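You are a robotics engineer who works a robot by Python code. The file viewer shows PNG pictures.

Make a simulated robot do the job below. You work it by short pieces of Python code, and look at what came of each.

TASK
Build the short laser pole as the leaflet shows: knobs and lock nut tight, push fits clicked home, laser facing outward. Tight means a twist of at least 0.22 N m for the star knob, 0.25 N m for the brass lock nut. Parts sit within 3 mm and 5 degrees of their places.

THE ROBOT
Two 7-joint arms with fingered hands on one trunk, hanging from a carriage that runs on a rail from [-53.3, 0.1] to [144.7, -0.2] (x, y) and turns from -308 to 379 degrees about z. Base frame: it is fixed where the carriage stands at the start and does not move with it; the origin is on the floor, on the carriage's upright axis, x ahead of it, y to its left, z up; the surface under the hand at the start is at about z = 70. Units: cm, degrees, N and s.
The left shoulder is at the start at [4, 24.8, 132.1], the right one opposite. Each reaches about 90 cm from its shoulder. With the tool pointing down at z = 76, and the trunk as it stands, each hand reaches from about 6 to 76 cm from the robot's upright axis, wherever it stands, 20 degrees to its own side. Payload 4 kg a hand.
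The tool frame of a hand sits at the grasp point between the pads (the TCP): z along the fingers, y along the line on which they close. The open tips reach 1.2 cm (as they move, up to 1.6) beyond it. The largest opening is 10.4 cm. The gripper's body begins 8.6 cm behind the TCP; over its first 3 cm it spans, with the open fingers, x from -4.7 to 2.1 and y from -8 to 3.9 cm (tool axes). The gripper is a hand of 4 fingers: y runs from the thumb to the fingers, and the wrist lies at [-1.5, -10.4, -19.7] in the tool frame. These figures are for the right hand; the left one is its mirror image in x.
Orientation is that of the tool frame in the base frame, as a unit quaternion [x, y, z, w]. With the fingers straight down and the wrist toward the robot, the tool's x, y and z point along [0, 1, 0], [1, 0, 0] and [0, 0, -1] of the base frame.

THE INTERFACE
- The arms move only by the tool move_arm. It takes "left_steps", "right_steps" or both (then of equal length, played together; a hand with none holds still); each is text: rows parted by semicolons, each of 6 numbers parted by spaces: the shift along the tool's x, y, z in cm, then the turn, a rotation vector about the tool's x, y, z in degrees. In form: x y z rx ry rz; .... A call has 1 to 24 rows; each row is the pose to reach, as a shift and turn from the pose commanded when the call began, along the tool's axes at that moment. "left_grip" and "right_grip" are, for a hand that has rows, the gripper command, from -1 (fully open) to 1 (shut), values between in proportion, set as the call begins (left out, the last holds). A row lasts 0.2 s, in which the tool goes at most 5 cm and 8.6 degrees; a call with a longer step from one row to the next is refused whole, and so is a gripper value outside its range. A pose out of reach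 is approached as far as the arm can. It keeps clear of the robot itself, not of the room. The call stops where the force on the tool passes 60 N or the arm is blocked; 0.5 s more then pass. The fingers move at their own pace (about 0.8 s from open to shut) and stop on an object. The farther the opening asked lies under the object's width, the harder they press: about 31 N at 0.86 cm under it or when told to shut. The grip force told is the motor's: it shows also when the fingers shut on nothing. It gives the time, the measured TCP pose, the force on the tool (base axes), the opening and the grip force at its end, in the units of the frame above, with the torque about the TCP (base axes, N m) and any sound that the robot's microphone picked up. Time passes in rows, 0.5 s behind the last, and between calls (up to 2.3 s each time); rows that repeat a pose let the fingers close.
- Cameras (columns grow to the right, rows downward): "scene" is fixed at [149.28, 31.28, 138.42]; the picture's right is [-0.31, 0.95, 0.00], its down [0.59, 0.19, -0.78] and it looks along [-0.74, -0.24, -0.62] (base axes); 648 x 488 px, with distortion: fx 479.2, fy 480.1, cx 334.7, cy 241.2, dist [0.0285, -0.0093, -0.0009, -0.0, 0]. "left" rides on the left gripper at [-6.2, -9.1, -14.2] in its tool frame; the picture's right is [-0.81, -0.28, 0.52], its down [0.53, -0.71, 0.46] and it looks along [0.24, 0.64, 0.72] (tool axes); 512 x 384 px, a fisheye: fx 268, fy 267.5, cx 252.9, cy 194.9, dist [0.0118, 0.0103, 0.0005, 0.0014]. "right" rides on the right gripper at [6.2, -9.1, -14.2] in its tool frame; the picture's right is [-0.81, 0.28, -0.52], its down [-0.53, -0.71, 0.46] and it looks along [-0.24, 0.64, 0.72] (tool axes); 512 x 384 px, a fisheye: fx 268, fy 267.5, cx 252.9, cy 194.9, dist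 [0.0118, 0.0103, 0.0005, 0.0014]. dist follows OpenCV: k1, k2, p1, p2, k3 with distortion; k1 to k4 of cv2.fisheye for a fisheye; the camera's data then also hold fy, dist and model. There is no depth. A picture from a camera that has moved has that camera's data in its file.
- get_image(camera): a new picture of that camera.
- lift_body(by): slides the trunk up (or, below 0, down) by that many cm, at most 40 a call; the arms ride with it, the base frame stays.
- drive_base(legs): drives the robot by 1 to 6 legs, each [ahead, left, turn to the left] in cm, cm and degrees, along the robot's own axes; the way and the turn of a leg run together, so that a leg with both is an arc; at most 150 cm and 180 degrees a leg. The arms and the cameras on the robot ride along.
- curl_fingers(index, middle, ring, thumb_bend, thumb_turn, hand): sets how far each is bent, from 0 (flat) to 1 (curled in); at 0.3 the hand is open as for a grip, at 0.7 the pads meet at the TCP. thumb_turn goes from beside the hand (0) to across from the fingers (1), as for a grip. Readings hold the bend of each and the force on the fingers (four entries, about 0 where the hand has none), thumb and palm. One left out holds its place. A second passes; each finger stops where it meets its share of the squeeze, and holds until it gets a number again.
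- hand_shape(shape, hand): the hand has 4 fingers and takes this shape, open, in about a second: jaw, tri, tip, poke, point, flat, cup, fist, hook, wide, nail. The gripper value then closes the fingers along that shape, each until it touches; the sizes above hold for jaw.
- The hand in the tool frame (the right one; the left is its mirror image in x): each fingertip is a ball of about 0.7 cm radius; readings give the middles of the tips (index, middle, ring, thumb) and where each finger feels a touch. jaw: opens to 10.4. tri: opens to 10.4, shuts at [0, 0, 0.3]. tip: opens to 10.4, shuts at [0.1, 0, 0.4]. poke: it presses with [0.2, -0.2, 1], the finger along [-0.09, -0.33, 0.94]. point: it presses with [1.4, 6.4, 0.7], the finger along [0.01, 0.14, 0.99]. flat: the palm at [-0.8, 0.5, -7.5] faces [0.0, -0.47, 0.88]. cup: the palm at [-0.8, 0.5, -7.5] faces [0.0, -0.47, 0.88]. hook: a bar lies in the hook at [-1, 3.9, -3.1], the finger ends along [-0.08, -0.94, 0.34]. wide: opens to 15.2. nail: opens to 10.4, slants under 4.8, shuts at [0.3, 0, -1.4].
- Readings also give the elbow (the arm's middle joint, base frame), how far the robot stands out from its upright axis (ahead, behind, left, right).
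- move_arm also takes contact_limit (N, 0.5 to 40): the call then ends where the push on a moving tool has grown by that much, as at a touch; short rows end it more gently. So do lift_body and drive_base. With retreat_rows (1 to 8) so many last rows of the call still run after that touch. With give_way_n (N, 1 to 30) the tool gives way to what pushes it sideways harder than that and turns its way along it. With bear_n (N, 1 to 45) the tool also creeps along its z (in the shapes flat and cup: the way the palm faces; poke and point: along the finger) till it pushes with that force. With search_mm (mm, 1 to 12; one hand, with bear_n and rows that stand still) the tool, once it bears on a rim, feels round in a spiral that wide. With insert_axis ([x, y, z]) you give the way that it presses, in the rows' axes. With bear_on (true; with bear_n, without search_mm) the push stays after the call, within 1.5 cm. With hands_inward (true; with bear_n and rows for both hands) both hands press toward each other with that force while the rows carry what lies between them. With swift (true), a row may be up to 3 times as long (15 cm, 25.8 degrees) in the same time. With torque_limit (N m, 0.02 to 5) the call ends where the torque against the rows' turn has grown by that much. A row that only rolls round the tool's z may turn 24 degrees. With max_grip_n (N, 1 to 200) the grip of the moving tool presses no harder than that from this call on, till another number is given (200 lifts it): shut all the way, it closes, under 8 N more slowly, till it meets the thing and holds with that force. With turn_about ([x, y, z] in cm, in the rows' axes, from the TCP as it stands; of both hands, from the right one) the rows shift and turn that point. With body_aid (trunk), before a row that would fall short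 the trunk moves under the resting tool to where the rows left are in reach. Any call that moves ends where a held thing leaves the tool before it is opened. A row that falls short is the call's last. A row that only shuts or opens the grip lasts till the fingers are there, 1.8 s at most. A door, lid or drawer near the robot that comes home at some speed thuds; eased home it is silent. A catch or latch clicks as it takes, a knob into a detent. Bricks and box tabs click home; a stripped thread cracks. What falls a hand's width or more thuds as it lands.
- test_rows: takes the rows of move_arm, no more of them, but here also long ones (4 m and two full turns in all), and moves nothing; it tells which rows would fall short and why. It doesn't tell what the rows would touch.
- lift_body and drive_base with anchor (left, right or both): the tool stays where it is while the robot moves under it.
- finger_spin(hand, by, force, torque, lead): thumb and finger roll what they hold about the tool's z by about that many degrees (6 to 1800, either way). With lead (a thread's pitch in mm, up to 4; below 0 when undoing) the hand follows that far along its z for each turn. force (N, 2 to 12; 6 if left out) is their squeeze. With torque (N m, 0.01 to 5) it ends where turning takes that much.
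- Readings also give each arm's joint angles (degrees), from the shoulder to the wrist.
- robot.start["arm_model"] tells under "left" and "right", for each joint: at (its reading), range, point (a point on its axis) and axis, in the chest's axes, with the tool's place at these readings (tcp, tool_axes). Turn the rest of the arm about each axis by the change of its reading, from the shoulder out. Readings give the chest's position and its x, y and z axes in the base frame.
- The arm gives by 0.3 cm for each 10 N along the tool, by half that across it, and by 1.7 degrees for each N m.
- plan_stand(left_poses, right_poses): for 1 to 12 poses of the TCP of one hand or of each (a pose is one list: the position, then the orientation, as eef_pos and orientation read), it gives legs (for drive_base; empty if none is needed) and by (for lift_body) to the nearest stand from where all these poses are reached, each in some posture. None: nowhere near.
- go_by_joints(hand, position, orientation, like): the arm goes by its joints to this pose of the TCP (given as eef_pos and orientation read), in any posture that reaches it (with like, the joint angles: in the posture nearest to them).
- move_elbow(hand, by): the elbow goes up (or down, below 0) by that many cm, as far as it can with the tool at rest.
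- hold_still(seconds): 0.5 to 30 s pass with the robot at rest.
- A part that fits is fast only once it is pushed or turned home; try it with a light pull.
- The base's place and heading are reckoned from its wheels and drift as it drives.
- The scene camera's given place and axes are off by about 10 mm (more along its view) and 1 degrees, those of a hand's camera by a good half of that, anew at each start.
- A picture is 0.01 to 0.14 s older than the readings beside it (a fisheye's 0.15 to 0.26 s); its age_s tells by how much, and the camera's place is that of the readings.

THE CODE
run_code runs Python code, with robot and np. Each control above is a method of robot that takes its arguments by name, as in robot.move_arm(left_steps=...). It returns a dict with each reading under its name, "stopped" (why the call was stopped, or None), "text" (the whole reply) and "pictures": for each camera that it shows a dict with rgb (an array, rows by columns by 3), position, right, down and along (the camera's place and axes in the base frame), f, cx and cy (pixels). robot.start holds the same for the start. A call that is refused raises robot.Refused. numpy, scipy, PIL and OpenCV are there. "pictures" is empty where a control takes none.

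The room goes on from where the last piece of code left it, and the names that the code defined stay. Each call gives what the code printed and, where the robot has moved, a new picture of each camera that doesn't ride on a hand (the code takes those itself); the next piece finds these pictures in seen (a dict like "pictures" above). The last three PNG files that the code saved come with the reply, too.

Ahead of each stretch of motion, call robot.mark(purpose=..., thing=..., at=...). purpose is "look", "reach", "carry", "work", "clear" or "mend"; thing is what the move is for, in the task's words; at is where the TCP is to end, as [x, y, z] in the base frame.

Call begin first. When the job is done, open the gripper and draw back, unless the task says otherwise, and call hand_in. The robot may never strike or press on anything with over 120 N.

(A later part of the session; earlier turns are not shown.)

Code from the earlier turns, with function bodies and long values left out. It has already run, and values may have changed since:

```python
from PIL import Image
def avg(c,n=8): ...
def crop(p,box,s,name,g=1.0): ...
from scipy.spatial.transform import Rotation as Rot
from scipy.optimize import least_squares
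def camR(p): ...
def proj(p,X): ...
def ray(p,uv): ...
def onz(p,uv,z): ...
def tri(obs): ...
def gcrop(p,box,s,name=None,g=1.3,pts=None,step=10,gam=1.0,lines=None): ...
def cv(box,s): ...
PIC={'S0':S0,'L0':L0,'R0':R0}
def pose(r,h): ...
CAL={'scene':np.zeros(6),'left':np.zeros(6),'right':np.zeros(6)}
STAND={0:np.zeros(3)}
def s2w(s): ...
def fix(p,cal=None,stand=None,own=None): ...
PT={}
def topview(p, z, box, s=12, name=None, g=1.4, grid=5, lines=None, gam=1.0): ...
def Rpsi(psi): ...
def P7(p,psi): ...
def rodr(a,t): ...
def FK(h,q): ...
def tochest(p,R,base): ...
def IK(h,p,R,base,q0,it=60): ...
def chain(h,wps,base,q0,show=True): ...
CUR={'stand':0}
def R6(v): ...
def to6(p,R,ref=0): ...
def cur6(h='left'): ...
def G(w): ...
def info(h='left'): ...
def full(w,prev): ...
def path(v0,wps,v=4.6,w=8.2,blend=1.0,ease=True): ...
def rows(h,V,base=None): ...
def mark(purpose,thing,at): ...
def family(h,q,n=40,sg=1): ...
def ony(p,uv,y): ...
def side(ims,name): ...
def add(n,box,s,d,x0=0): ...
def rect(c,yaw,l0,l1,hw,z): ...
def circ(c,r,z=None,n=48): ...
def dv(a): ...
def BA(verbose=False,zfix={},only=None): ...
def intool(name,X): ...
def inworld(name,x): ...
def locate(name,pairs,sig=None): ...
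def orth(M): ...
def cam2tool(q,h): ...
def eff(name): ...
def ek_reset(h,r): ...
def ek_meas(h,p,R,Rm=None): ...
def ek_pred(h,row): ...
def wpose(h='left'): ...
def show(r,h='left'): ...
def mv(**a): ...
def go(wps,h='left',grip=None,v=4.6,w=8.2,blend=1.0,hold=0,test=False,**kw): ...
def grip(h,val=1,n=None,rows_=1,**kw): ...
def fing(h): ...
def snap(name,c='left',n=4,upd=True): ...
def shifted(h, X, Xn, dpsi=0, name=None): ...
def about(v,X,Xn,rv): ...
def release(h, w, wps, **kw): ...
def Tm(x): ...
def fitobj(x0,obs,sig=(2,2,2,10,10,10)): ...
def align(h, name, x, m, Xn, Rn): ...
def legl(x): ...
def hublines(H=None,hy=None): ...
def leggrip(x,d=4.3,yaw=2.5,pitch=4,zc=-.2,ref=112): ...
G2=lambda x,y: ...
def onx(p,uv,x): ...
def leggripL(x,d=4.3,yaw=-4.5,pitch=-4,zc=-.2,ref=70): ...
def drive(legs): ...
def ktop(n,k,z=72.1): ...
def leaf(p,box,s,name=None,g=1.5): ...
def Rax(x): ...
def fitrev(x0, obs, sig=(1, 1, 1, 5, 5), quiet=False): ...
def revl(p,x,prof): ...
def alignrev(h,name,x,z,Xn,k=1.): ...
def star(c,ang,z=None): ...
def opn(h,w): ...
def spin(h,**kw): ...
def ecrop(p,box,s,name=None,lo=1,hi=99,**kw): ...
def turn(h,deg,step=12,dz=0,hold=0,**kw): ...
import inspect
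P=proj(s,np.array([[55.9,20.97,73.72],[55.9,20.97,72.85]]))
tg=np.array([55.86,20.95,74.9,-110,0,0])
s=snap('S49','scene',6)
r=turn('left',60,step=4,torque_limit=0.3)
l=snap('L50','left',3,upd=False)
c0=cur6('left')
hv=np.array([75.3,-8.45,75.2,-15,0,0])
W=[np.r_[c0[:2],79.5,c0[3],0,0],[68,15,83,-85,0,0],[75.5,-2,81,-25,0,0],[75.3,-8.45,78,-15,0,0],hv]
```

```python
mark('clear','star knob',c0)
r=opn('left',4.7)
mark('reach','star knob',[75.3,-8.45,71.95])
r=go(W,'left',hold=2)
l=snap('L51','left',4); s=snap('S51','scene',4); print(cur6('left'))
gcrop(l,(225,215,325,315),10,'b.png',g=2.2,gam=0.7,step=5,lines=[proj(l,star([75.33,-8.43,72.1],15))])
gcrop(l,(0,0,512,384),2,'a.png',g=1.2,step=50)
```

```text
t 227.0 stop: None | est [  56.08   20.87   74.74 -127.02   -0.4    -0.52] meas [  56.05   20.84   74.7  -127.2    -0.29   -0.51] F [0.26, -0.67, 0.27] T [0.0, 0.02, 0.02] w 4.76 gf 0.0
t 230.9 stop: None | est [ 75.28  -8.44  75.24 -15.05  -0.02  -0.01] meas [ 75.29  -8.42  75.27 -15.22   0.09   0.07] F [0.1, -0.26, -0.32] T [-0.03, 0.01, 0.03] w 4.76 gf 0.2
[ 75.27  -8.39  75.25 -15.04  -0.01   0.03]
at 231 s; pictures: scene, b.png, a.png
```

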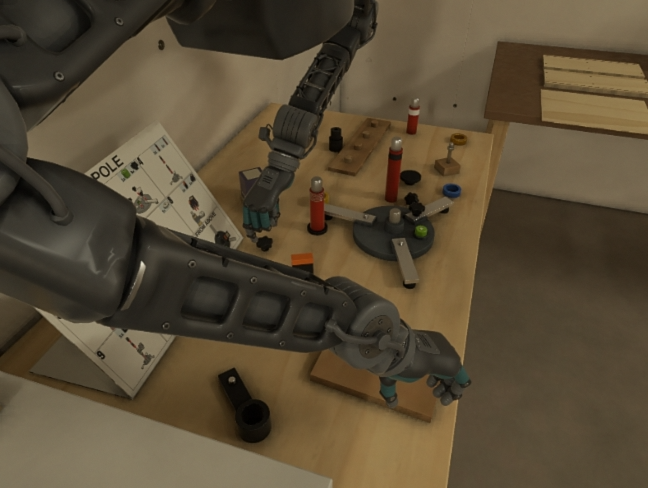

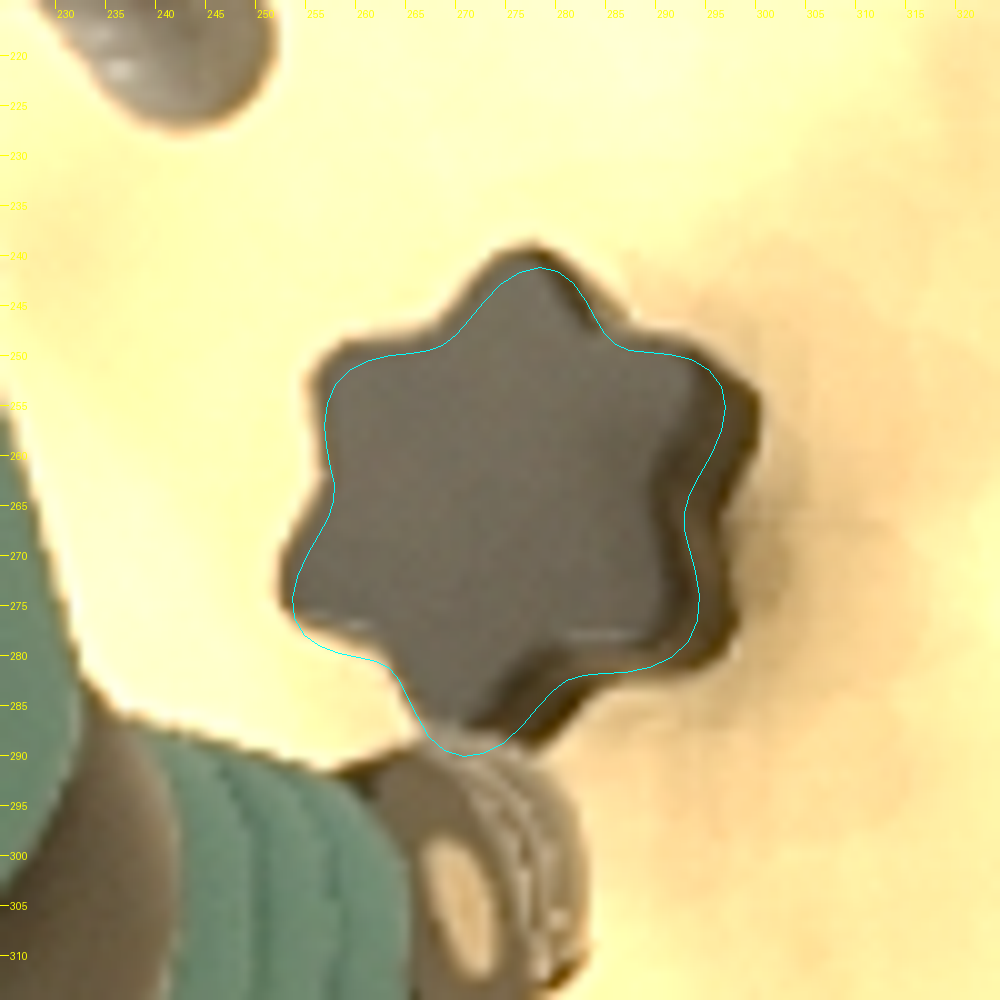

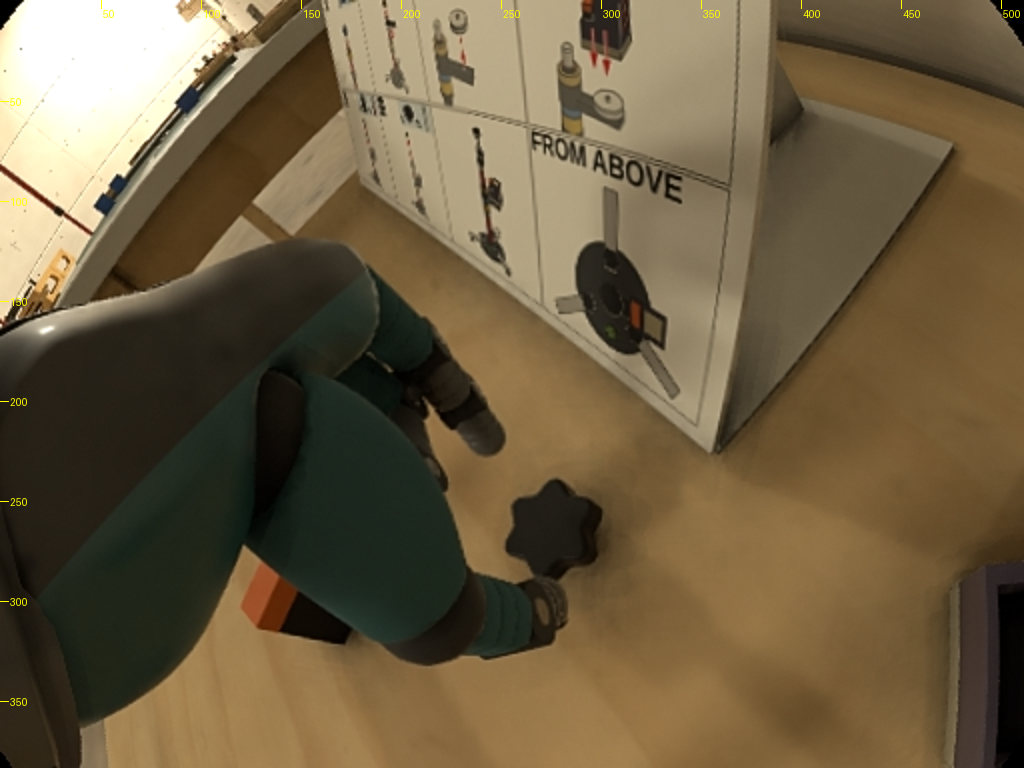

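```python
tips=[(276.5,239),(293.7,251.5),(290,277),(269,287.5),(252.3,273),(257.3,250)]
X=onz(l,np.array(tips),72.1); c=X.mean(0); d=X-c
print(c,np.linalg.norm(d,axis=1).round(2),np.degrees(np.arctan2(d[:,1],d[:,0])).round(0)%60)
tg=np.r_[c[0],c[1],71.95,-15,0,0]
r=go([np.r_[tg[:2],73.6,tg[3:]],tg],'left',v=1.6,hold=1)
grip('left',1,10)
l=snap('L52','left',4); print(cur6('left'))
gcrop(l,(205,205,305,305),10,'b.png',g=1.8,gam=0.7,step=5,lines=[proj(l,star(c,15))])
```

```text
[75.59 -8.42 72.1 ] [1.8  1.73 1.78 1.8  1.76 1.76] [15. 14. 12. 16. 13. 12.]
t 232.2 stop: None | est [ 75.59  -8.45  71.97 -15.04  -0.02   0.02] meas [ 75.62  -8.54  72.03 -15.22   0.02   0.16] F [0.1, 1.0, -0.6] T [0.0, 0.04, 0.0] w 4.76 gf 0.0
t 233.7 stop: None | est [ 75.59  -8.47  71.99 -15.07  -0.03   0.04] meas [ 75.61  -8.54  72.03 -15.22   0.02   0.16] F [-0.01, 0.0, 0.06] T [0.0, 0.01, 0.0] w 2.73 gf 9.9
   tips [[-0.01, 1.86, 0.36], [0.81, -0.41, -5.13], [2.56, -0.7, -5.97], [-0.03, -2.23, 0.26]] ff [8.9, 0.1, 0.0, 0.0, 8.8, 0.0] touch [[-0.03, 1.59, 0.38], None, None, [-0.14, -1.68, 0.35]]
[ 75.58  -8.48  72.   -15.08  -0.02   0.06]
at 234 s; pictures: scene, b.png
```

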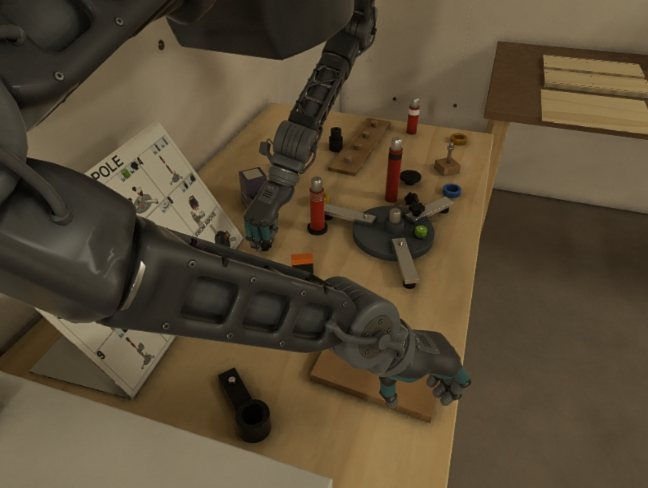

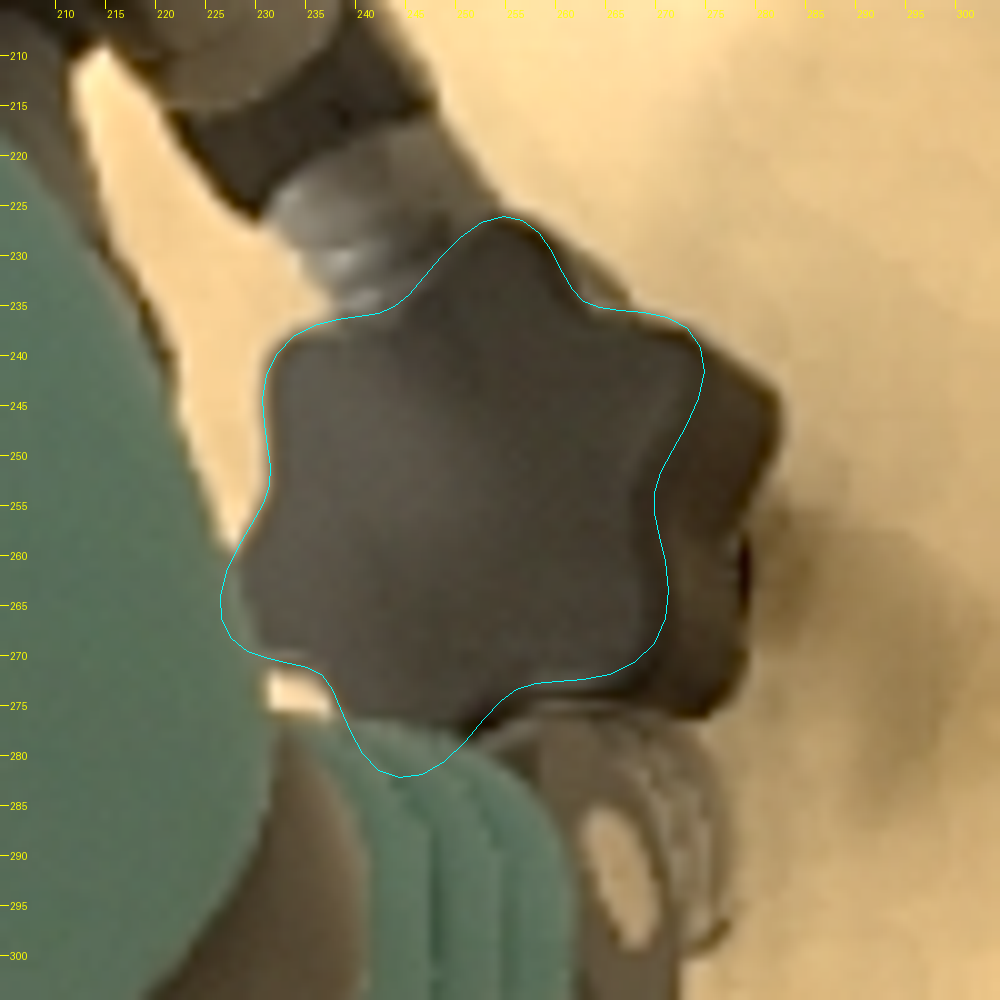

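```python
c0=cur6('left')
hv=np.array([60.72,10.22,78.0,-77,0,0])
mark('carry','star knob',[60.72,10.22,74.9])
W=[np.r_[c0[:2],77,c0[3],0,0],[75,1,81,-30,0,0],[68,10.5,81,-60,0,0],[60.72,10.22,80.5,-77,0,0],hv]
t=go(W,'left',test=True)
if 'every row' in t:
    r=go(W,'left',hold=2)
    l=snap('L53','left',4); s=snap('S53','scene',6); c1=cur6('left'); print(c1)
    SB=np.array([60.72,10.22,73.72])
    gcrop(l,(215,205,325,315),9,'b.png',g=1.6,gam=0.7,step=5,lines=[proj(l,star([c1[0],c1[1],c1[2]+.12],-47))],pts=proj(l,np.array([SB,SB-[0,0,.87]])))
    gcrop(s,(342,180,392,230),18,'a.png',g=1.6,gam=0.8,pts=proj(s,np.array([SB,SB-[0,0,.87],c1[:3]-[0,0,1.98]])),step=5)
```

```text
10 rows: every row is in reach
t 236.2 stop: None | est [ 60.66  10.2   77.96 -76.93  -0.03  -0.05] meas [ 60.55  10.18  77.89 -76.77  -0.1   -0.13] F [-0.01, -0.07, -0.38] T [-0.03, 0.01, -0.02] w 2.73 gf 9.8
[ 60.65  10.22  77.96 -76.92  -0.03  -0.06]
at 236 s; pictures: scene, b.png, a.png
```

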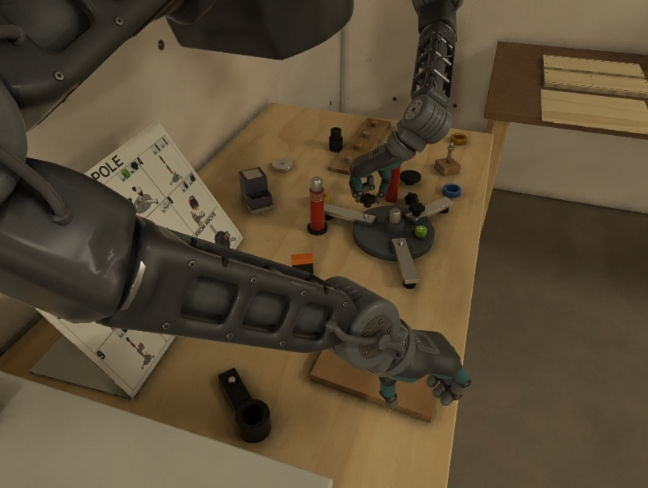

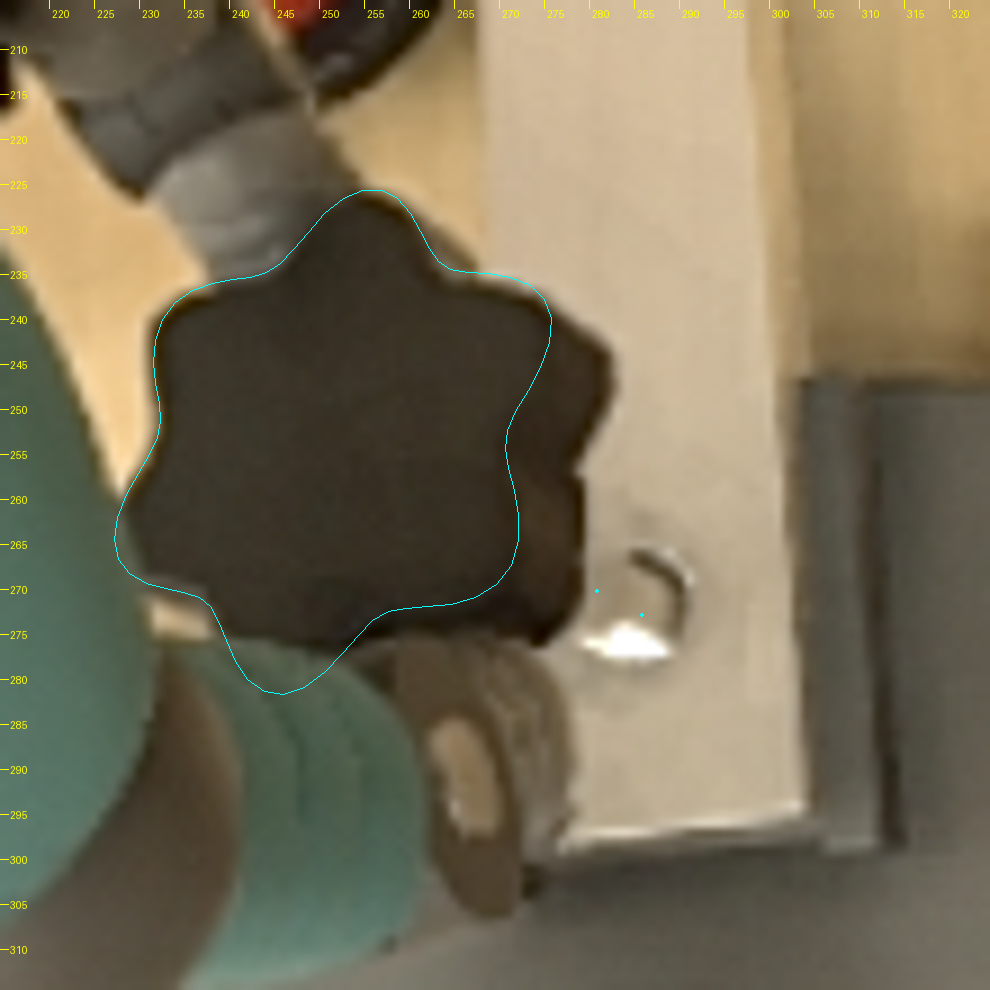

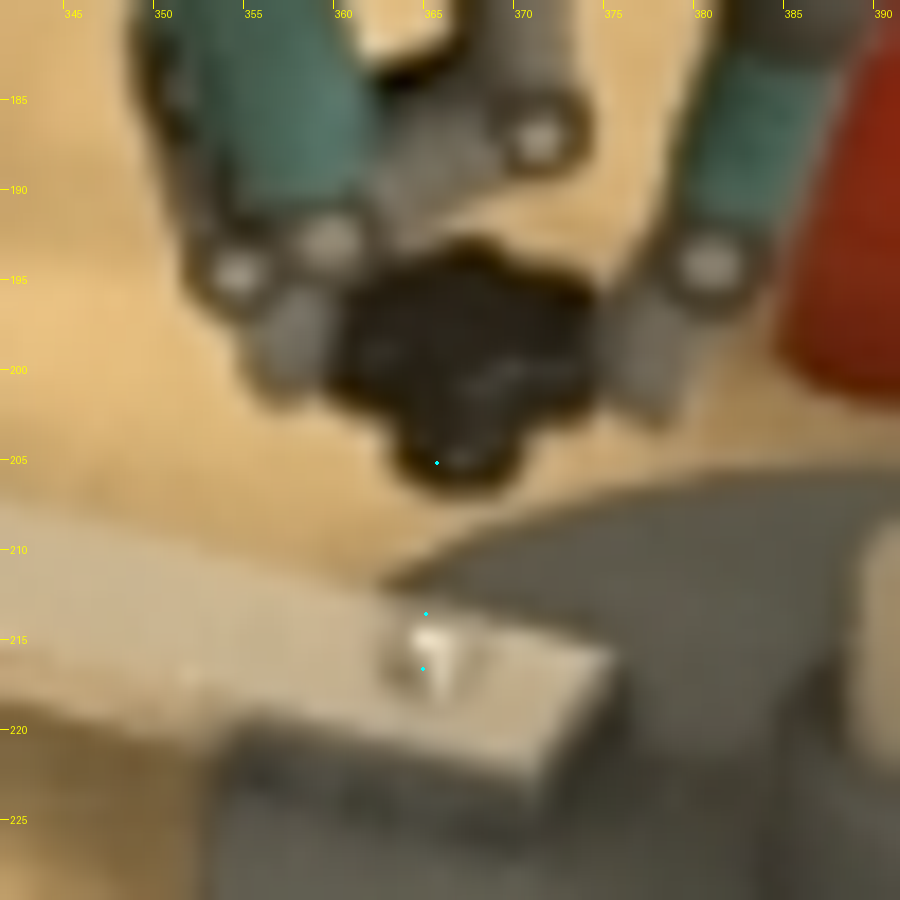

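```python
Xs=onz(l,np.array([(285.3,271.8)]),72.85); 
Xk=onz(l,proj(l,np.array([[c1[0],c1[1],c1[2]+.12]]))+[-0.8,0.6],c1[2]+.12)
d=(Xs-Xk)[:2]; print(Xs,Xk,d)
d=d+np.array([0.01,-0.02])
tg=np.r_[c1[:2]+d,76.0,-77,0,0]
r=go([tg],'left',v=1.2,hold=0)
V=[np.r_[tg[:2],z,tg[3:]] for z in np.arange(75.8,74.65,-0.14)]
r=mv(left_steps=rows('left',V),contact_limit=4); show(r,'left'); fing('left')
s=snap('S54','scene',6); c2=cur6('left')
gcrop(s,(342,185,392,235),18,'a.png',g=1.6,gam=0.8,pts=proj(s,np.array([SB,SB-[0,0,.87],c2[:3]-[0,0,1.98]])),step=5)
```

```text
[60.75 10.13 72.85] [60.71 10.24 78.08] [ 0.04 -0.11]
t 237.1 stop: None | est [ 60.72  10.07  75.97 -76.97  -0.01  -0.03] meas [ 60.79  10.01  75.86 -76.76   0.01  -0.11] F [0.1, 0.7, -0.6] T [0.0, 0.0, 0.01] w 2.73 gf 10.0
t 238.5 stop: stopped in row 5 (left hand): the force on the tool changed by as much as was asked; the commanded pose now lies on the row's line, as far along as the tool got | est [ 60.66  10.04  75.64 -76.76   0.01  -0.11] meas [ 60.66  10.04  75.64 -76.76   0.01  -0.11] F [0.1, 0.3, 1.4] T [0.02, -0.01, 0.0] w 2.72 gf 10.0
    {'stopped in row 5 (left hand)': "the force on the tool changed by as much as was asked; the commanded pose now lies on the row's line, as far along as the tool got"}
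   tips [[-0.1, 1.84, 0.44], [0.75, -0.29, -5.78], [2.56, -0.37, -6.61], [-0.06, -2.3, 0.43]] ff [9.4, 0.0, 0.1, 0.0, 9.4, 0.0] touch [[-0.07, 1.4, 0.35], None, None, [-0.11, -1.76, 0.28]]
at 238 s; pictures: scene, a.png
```

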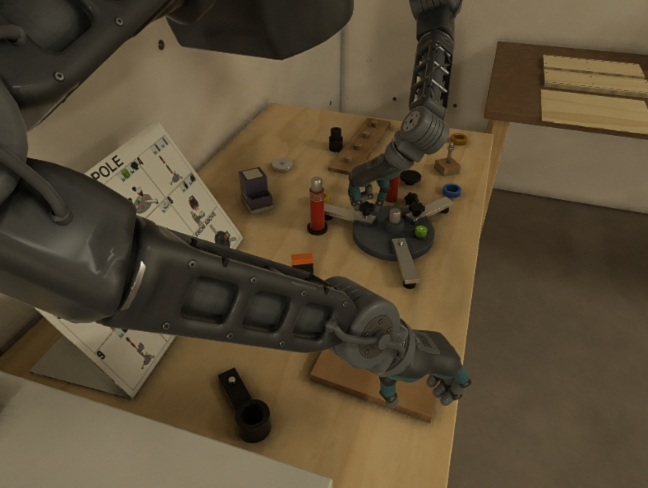

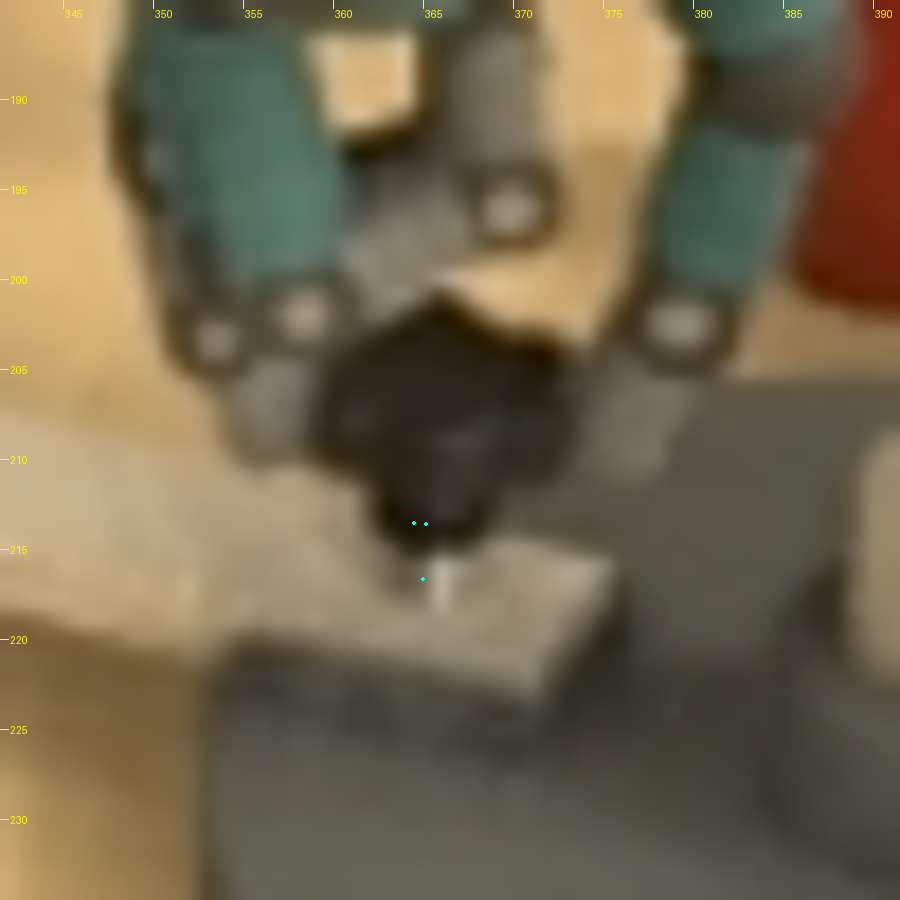

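```python
r=mv(left_steps='0 0 0 0 0 0; 0 0 0 0 0 0',bear_n=5,search_mm=2.5); show(r,'left'); fing('left'); print(r['text'].split('\n')[-3:])
s=snap('S55','scene',6); c2=cur6('left'); l=snap('L55','left',3,upd=False)
gcrop(s,(342,185,392,235),18,'a.png',g=1.6,gam=0.8,pts=proj(s,np.array([SB,SB-[0,0,.87],c2[:3]-[0,0,1.98]])),step=5)
gcrop(l,(215,205,325,315),9,'b.png',g=1.6,gam=0.7,step=5,lines=[proj(l,star([c2[0],c2[1],c2[2]+.12],-47))])
```

```text
t 256.2 stop: None | est [ 60.85  10.08  75.03 -77.23   0.03  -0.23] meas [ 60.85  10.08  75.03 -77.23   0.03  -0.23] F [0.54, -0.14, 3.11] T [0.0, 0.02, 0.05] w 2.83 gf 10.0
    {'the left tool went since the first touch': [-0.01, -0.09, -0.1]}
   tips [[-0.02, 1.78, 0.4], [0.75, -0.29, -5.78], [2.56, -0.37, -6.61], [-0.06, -2.3, 0.43]] ff [9.3, 0.0, 0.0, 0.1, 9.8, 0.0] touch [[0.05, 1.42, 0.49], None, None, [0.09, -1.76, 0.31]]
['chest position: [77.36, 0.01, 132.2]', 'chest axes: [[0.0263, 0.9997, 0.0002], [-0.9997, 0.0263, -0.0001], [-0.0001, -0.0002, 1.0]]', 'stops so far: 2']
at 256 s; pictures: scene, a.png, b.png
```

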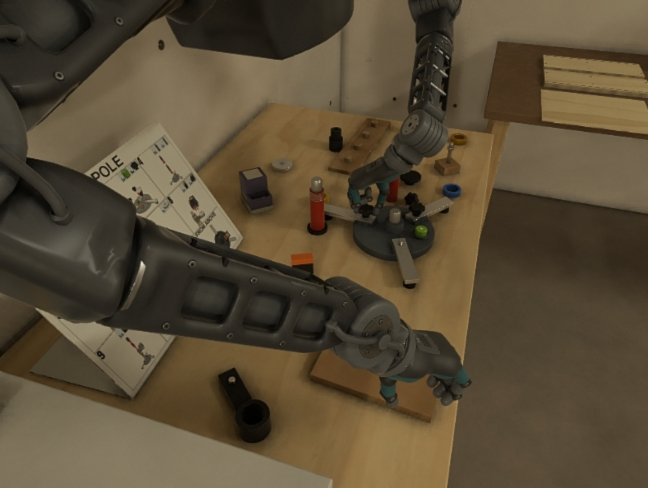

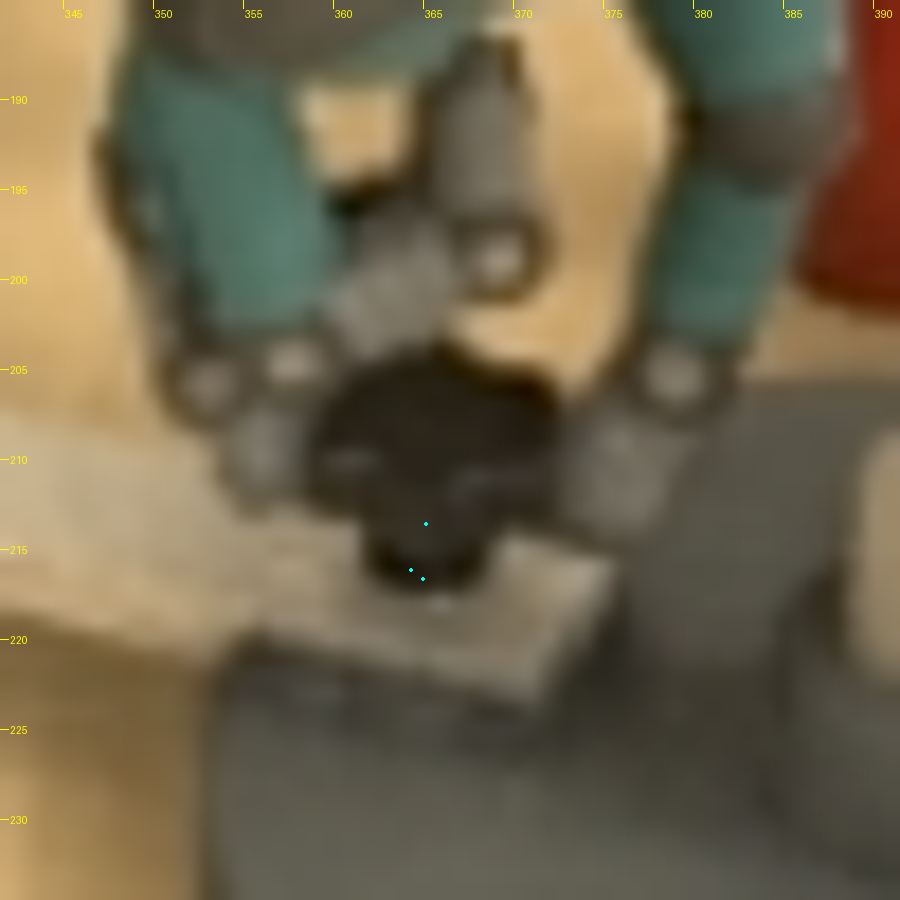

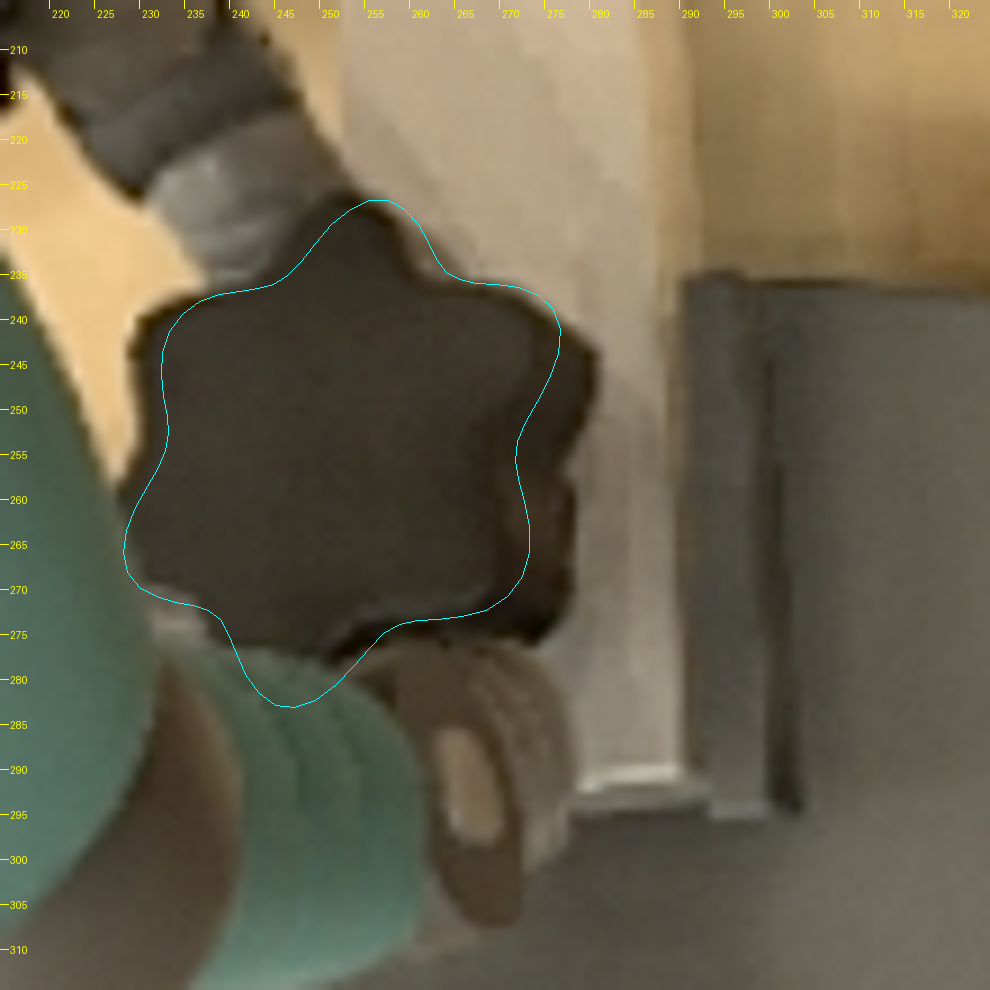

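```python
mark('work','star knob',[60.8,10.1,74.8])
r=spin('left',by=900,lead=1.25,torque=0.1,force=7)
print(r['text'].split('\n')[-3:])
s=snap('S56','scene',6); l=snap('L56','left',3); c2=cur6('left'); print(c2)
gcrop(s,(342,185,392,235),18,'a.png',g=1.6,gam=0.8,pts=proj(s,np.array([SB,SB-[0,0,.87]])),step=5)
gcrop(l,(205,205,315,315),9,'b.png',g=1.6,gam=0.7,step=5)
```

```text
t 302.0 stop: the twist at the wrist rose to the torque asked for | est [ 60.64   9.78  74.47 -77.23   0.1    0.13] meas [ 60.64   9.78  74.47 -77.23   0.1    0.13] F [-0.5, 0.2, -0.4] T [0.0, 0.02, 0.02] w 3.77 gf 0.0
    {'fingers rolled': 877.0, 'strokes': 23}
   tips [[-0.66, 2.12, 0.39], [0.77, -0.29, -5.07], [2.47, -0.51, -5.89], [0.45, -2.69, 0.25]] ff [0.1, 0.1, 0.0, 0.1, 0.1, 0.0] touch None
['fingers rolled: 877.0', 'strokes: 23', 'stopped: the twist at the wrist rose to the torque asked for']
[ 60.68   9.88  74.5  -77.18   0.14   0.09]
at 302 s; pictures: scene, a.png, b.png
```

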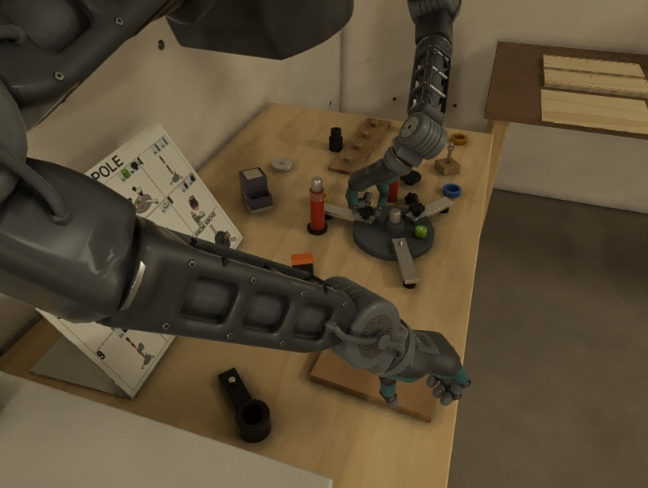

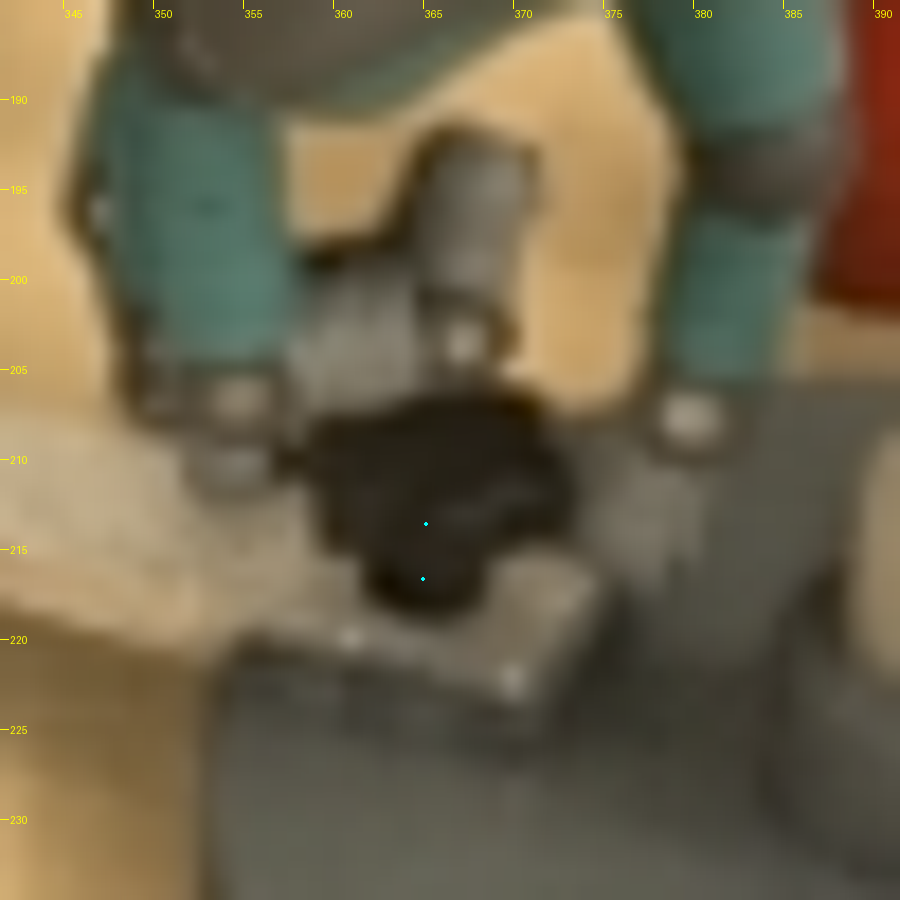

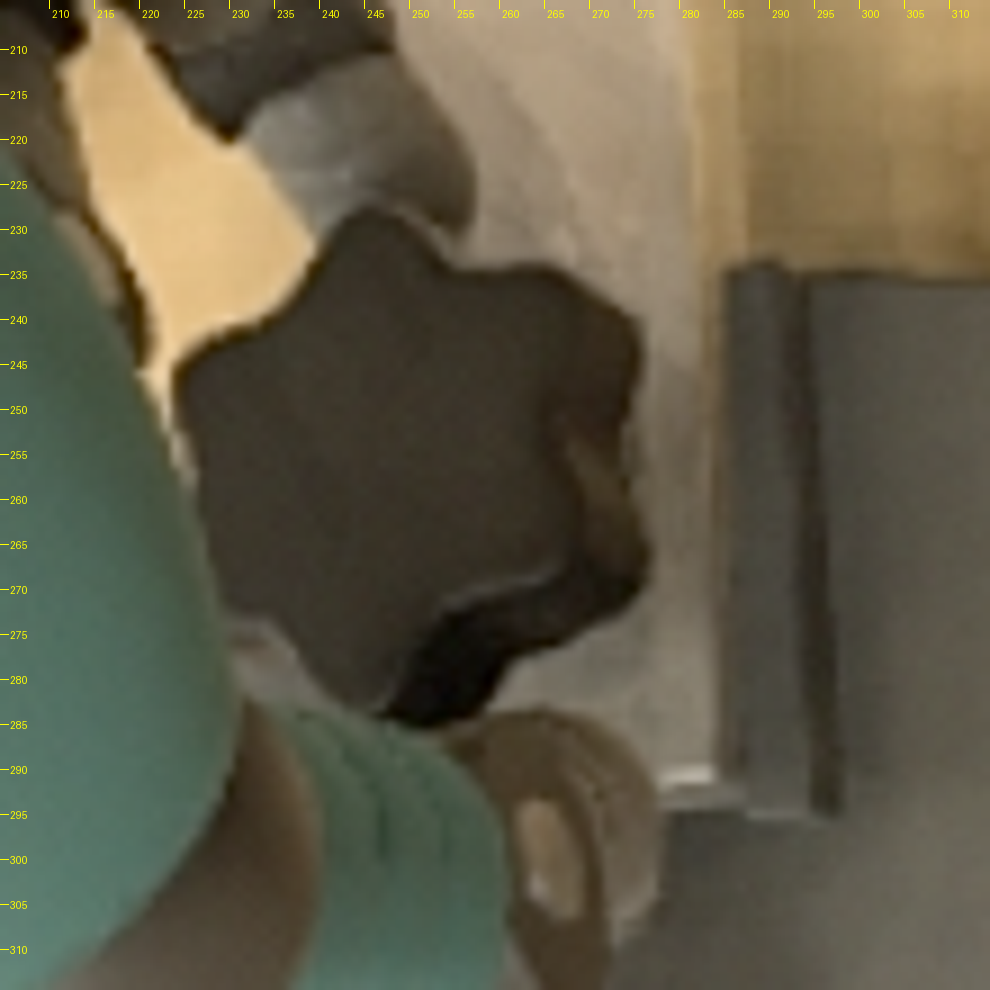

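```python
def knobfit(p,tips,z):
    X=onz(p,np.array(tips),z)
    def res(x):
        d=X[:,:2]-x[:2]; a=np.arctan2(d[:,1],d[:,0]); k=np.round((a-x[2])/(np.pi/3)); aa=x[2]+k*np.pi/3
        return (d-1.78*np.c_[np.cos(aa),np.sin(aa)]).ravel()
    c=(X.max(0)+X.min(0))/2; d=X[0]-c
    o=least_squares(res,[c[0],c[1],np.arctan2(d[1],d[0])]); print('knob',o.x[:2],'tips at',np.degrees(o.x[2])%60,'res',np.abs(o.fun).max()); return o.x[:2],np.degrees(o.x[2])%60
kc,ka=knobfit(l,[(245.5,227.5),(266.5,236),(268.5,265.5),(244.5,283.3),(223.7,246)],74.95)
ps=ka+30; ps=ps+60*np.round((c2[3]-ps)/60); print(ps)
tg=np.r_[kc,74.85,ps,0,0]
r=go([tg],'left',grip=G(4.4),v=0.5,w=6,hold=1)
grip('left',1,14)
r=turn('left',64,step=4,torque_limit=0.3); fing('left')
l=snap('L57','left',3,upd=False)
gcrop(l,(205,205,305,305),9,'b.png',g=2.0,gam=0.7,step=5,lines=[proj(l,star([kc[0],kc[1],74.95],ka))])
```

```text
knob [60.91 10.05] tips at 24.57636918411896 res 0.06152415189696958
-65.42363081588104
t 303.0 stop: None | est [ 60.89  10.03  74.89 -65.32   0.02   0.09] meas [ 60.87   9.99  74.95 -65.15   0.06   0.25] F [-0.1, -0.3, -0.8] T [0.02, 0.0, -0.02] w 4.4 gf 0.0
t 304.3 stop: None | est [ 60.89  10.03  74.9  -65.31   0.04   0.1 ] meas [ 60.87  10.02  74.92 -65.26   0.09   0.14] F [0.17, 0.03, 0.24] T [0.01, -0.03, 0.06] w 3.03 gf 13.6
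   tips [[-0.13, 2.03, 0.41], [0.85, -0.37, -4.95], [2.5, -0.77, -5.83], [0.04, -2.2, 0.15]] ff [8.6, 0.0, 0.0, 0.1, 8.9, 0.0] touch [[-0.07, 1.53, 0.41], None, None, [0.02, -1.61, 0.17]]
t 306.9 stop: stopped in row 7 (left hand): the torque grew by the amount asked; the commanded pose is now the measured one | est [ 60.98  10.24  74.73 -87.22   0.11   0.  ] meas [ 60.98  10.24  74.73 -87.22   0.11   0.  ] F [-0.5, 0.4, -0.6] T [-0.01, 0.0, 0.36] w 2.94 gf 13.6
    {'stopped in row 7 (left hand)': 'the torque grew by the amount asked; the commanded pose is now the measured one'}
   tips [[0.04, 2.0, 0.22], [0.92, -0.25, -5.78], [2.53, -0.43, -6.56], [-0.35, -2.13, 0.24]] ff [14.3, 0.0, 0.0, 0.0, 14.4, 0.0] touch [[-0.14, 1.58, 0.32], None, None, [-0.23, -1.58, 0.23]]
at 307 s; pictures: scene, b.png
```

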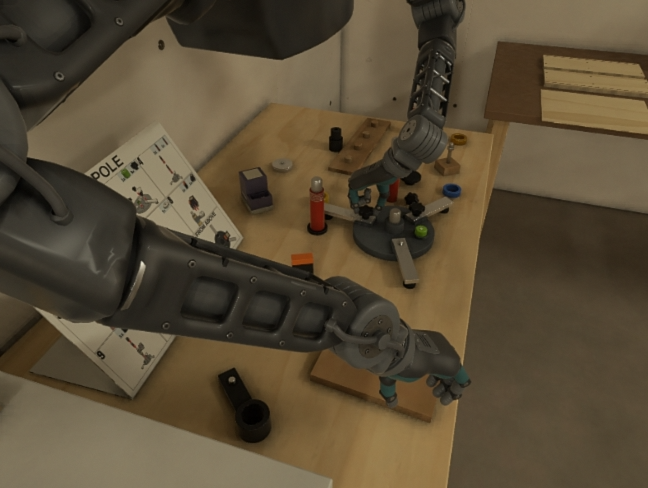

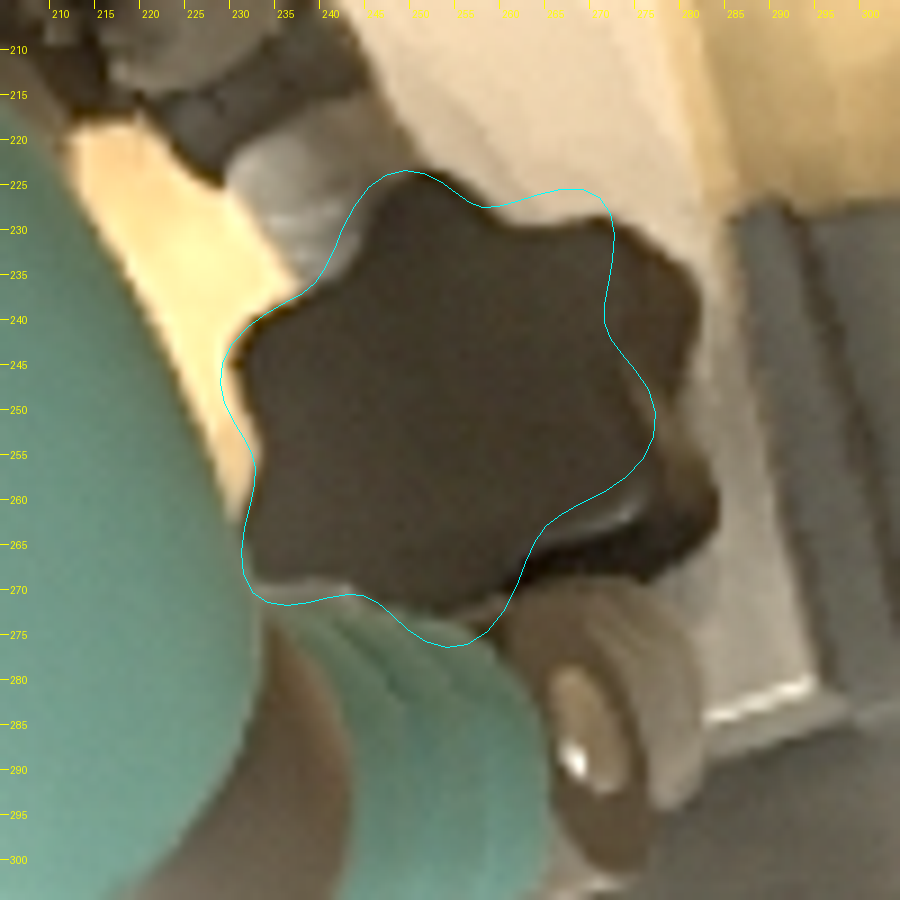

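```python
def knobl(X,R):
    # knob frame: origin at head mid-plane, z boss->head, lobe tip along x
    a=np.linspace(0,2*np.pi,73); r_=1.6+.2*np.cos(6*a); L=[]
    for z in(.5,-.5): L.append(X+R.apply(np.c_[r_*np.cos(a),r_*np.sin(a),np.full(73,z)]))
    L.append(X+R.apply(np.c_[.8*np.cos(a),.8*np.sin(a),np.full(73,-1.6)]))
    return L
def Rknob(hd,roll=0):
    z=np.array([np.cos(np.radians(hd)),np.sin(np.radians(hd)),0]); x=np.array([-z[1],z[0],0]); return Rot.from_matrix(np.c_[x,np.cross(z,x),z])*Rot.from_euler('z',roll,degrees=True)
K1=np.array([48.4,18.65,71.56]); RK1=Rknob(-9)
ims=[]
for k in('L48','L49','L57'):
    p=fix(PIC[k]); u,v=proj(p,K1)[0].round().astype(int); print(k,u,v)
    ims.append(gcrop(p,(u-30,v-30,u+30,v+30),8,None,g=2,gam=0.7,step=10,lines=[proj(p,q) for q in knobl(K1,RK1)]))
W_=Image.new('RGB',(1440,480))
for i,im in enumerate(ims): W_.paste(im,(i*480,0))
W_.save('a.png')
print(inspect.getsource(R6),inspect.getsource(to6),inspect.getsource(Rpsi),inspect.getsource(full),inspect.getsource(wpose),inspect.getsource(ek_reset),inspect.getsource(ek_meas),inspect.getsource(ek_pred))
print(CAL,STAND[CUR['stand']])
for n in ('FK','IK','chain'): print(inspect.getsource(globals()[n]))
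```

```text
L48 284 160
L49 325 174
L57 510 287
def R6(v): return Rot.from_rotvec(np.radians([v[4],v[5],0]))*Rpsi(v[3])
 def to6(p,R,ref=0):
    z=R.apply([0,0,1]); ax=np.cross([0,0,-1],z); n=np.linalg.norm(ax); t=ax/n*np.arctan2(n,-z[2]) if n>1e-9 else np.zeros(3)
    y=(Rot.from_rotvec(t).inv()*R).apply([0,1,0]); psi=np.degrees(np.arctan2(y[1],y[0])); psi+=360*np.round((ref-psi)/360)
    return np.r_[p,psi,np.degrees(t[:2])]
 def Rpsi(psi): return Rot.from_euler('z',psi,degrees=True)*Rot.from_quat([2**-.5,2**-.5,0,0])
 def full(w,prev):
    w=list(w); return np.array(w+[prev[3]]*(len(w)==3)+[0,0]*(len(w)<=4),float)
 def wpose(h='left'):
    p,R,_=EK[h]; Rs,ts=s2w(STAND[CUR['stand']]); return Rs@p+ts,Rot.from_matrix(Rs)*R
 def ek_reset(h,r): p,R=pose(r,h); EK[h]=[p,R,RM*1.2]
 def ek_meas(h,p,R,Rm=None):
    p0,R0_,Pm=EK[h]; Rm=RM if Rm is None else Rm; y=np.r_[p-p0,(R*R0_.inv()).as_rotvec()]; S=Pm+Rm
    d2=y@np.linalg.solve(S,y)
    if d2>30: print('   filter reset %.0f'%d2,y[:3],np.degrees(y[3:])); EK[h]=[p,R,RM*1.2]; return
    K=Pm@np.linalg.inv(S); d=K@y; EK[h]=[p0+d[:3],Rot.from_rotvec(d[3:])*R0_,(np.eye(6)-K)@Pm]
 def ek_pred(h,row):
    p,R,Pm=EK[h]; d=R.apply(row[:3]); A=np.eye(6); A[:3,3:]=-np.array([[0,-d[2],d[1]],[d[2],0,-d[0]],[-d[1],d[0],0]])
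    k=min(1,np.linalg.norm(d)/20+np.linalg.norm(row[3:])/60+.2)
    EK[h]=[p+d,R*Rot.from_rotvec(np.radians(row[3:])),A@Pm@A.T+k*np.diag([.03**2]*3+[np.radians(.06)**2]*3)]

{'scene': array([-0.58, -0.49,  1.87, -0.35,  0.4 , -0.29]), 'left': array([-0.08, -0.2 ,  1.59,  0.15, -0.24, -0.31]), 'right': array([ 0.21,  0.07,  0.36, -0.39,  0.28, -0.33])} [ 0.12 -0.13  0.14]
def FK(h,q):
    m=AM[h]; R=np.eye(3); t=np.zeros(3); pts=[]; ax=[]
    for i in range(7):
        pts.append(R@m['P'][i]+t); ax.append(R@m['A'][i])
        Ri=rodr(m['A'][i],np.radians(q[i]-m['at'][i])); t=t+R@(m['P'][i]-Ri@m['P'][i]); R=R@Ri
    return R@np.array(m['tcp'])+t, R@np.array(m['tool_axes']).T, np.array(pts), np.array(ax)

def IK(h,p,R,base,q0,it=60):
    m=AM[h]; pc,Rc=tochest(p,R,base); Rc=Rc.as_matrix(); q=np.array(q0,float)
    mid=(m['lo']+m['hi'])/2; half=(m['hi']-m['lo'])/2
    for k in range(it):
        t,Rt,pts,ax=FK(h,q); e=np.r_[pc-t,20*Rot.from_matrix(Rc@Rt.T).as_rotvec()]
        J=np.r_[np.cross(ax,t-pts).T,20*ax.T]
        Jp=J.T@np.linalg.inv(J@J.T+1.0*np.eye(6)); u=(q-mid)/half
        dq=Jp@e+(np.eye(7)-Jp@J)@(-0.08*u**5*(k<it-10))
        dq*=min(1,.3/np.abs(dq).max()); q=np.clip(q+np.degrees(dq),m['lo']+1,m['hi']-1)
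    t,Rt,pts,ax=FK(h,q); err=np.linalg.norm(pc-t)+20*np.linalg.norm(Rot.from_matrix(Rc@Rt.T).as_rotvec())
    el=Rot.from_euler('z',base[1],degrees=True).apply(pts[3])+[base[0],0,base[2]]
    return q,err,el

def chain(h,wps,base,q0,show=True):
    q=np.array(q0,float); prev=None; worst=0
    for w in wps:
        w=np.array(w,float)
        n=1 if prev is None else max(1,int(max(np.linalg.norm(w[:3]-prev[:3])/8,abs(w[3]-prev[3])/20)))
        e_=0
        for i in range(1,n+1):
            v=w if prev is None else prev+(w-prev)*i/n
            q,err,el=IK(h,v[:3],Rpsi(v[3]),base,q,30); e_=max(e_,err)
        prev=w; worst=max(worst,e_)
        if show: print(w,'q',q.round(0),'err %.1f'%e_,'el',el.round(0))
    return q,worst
at 307 s; pictures: a.png
```

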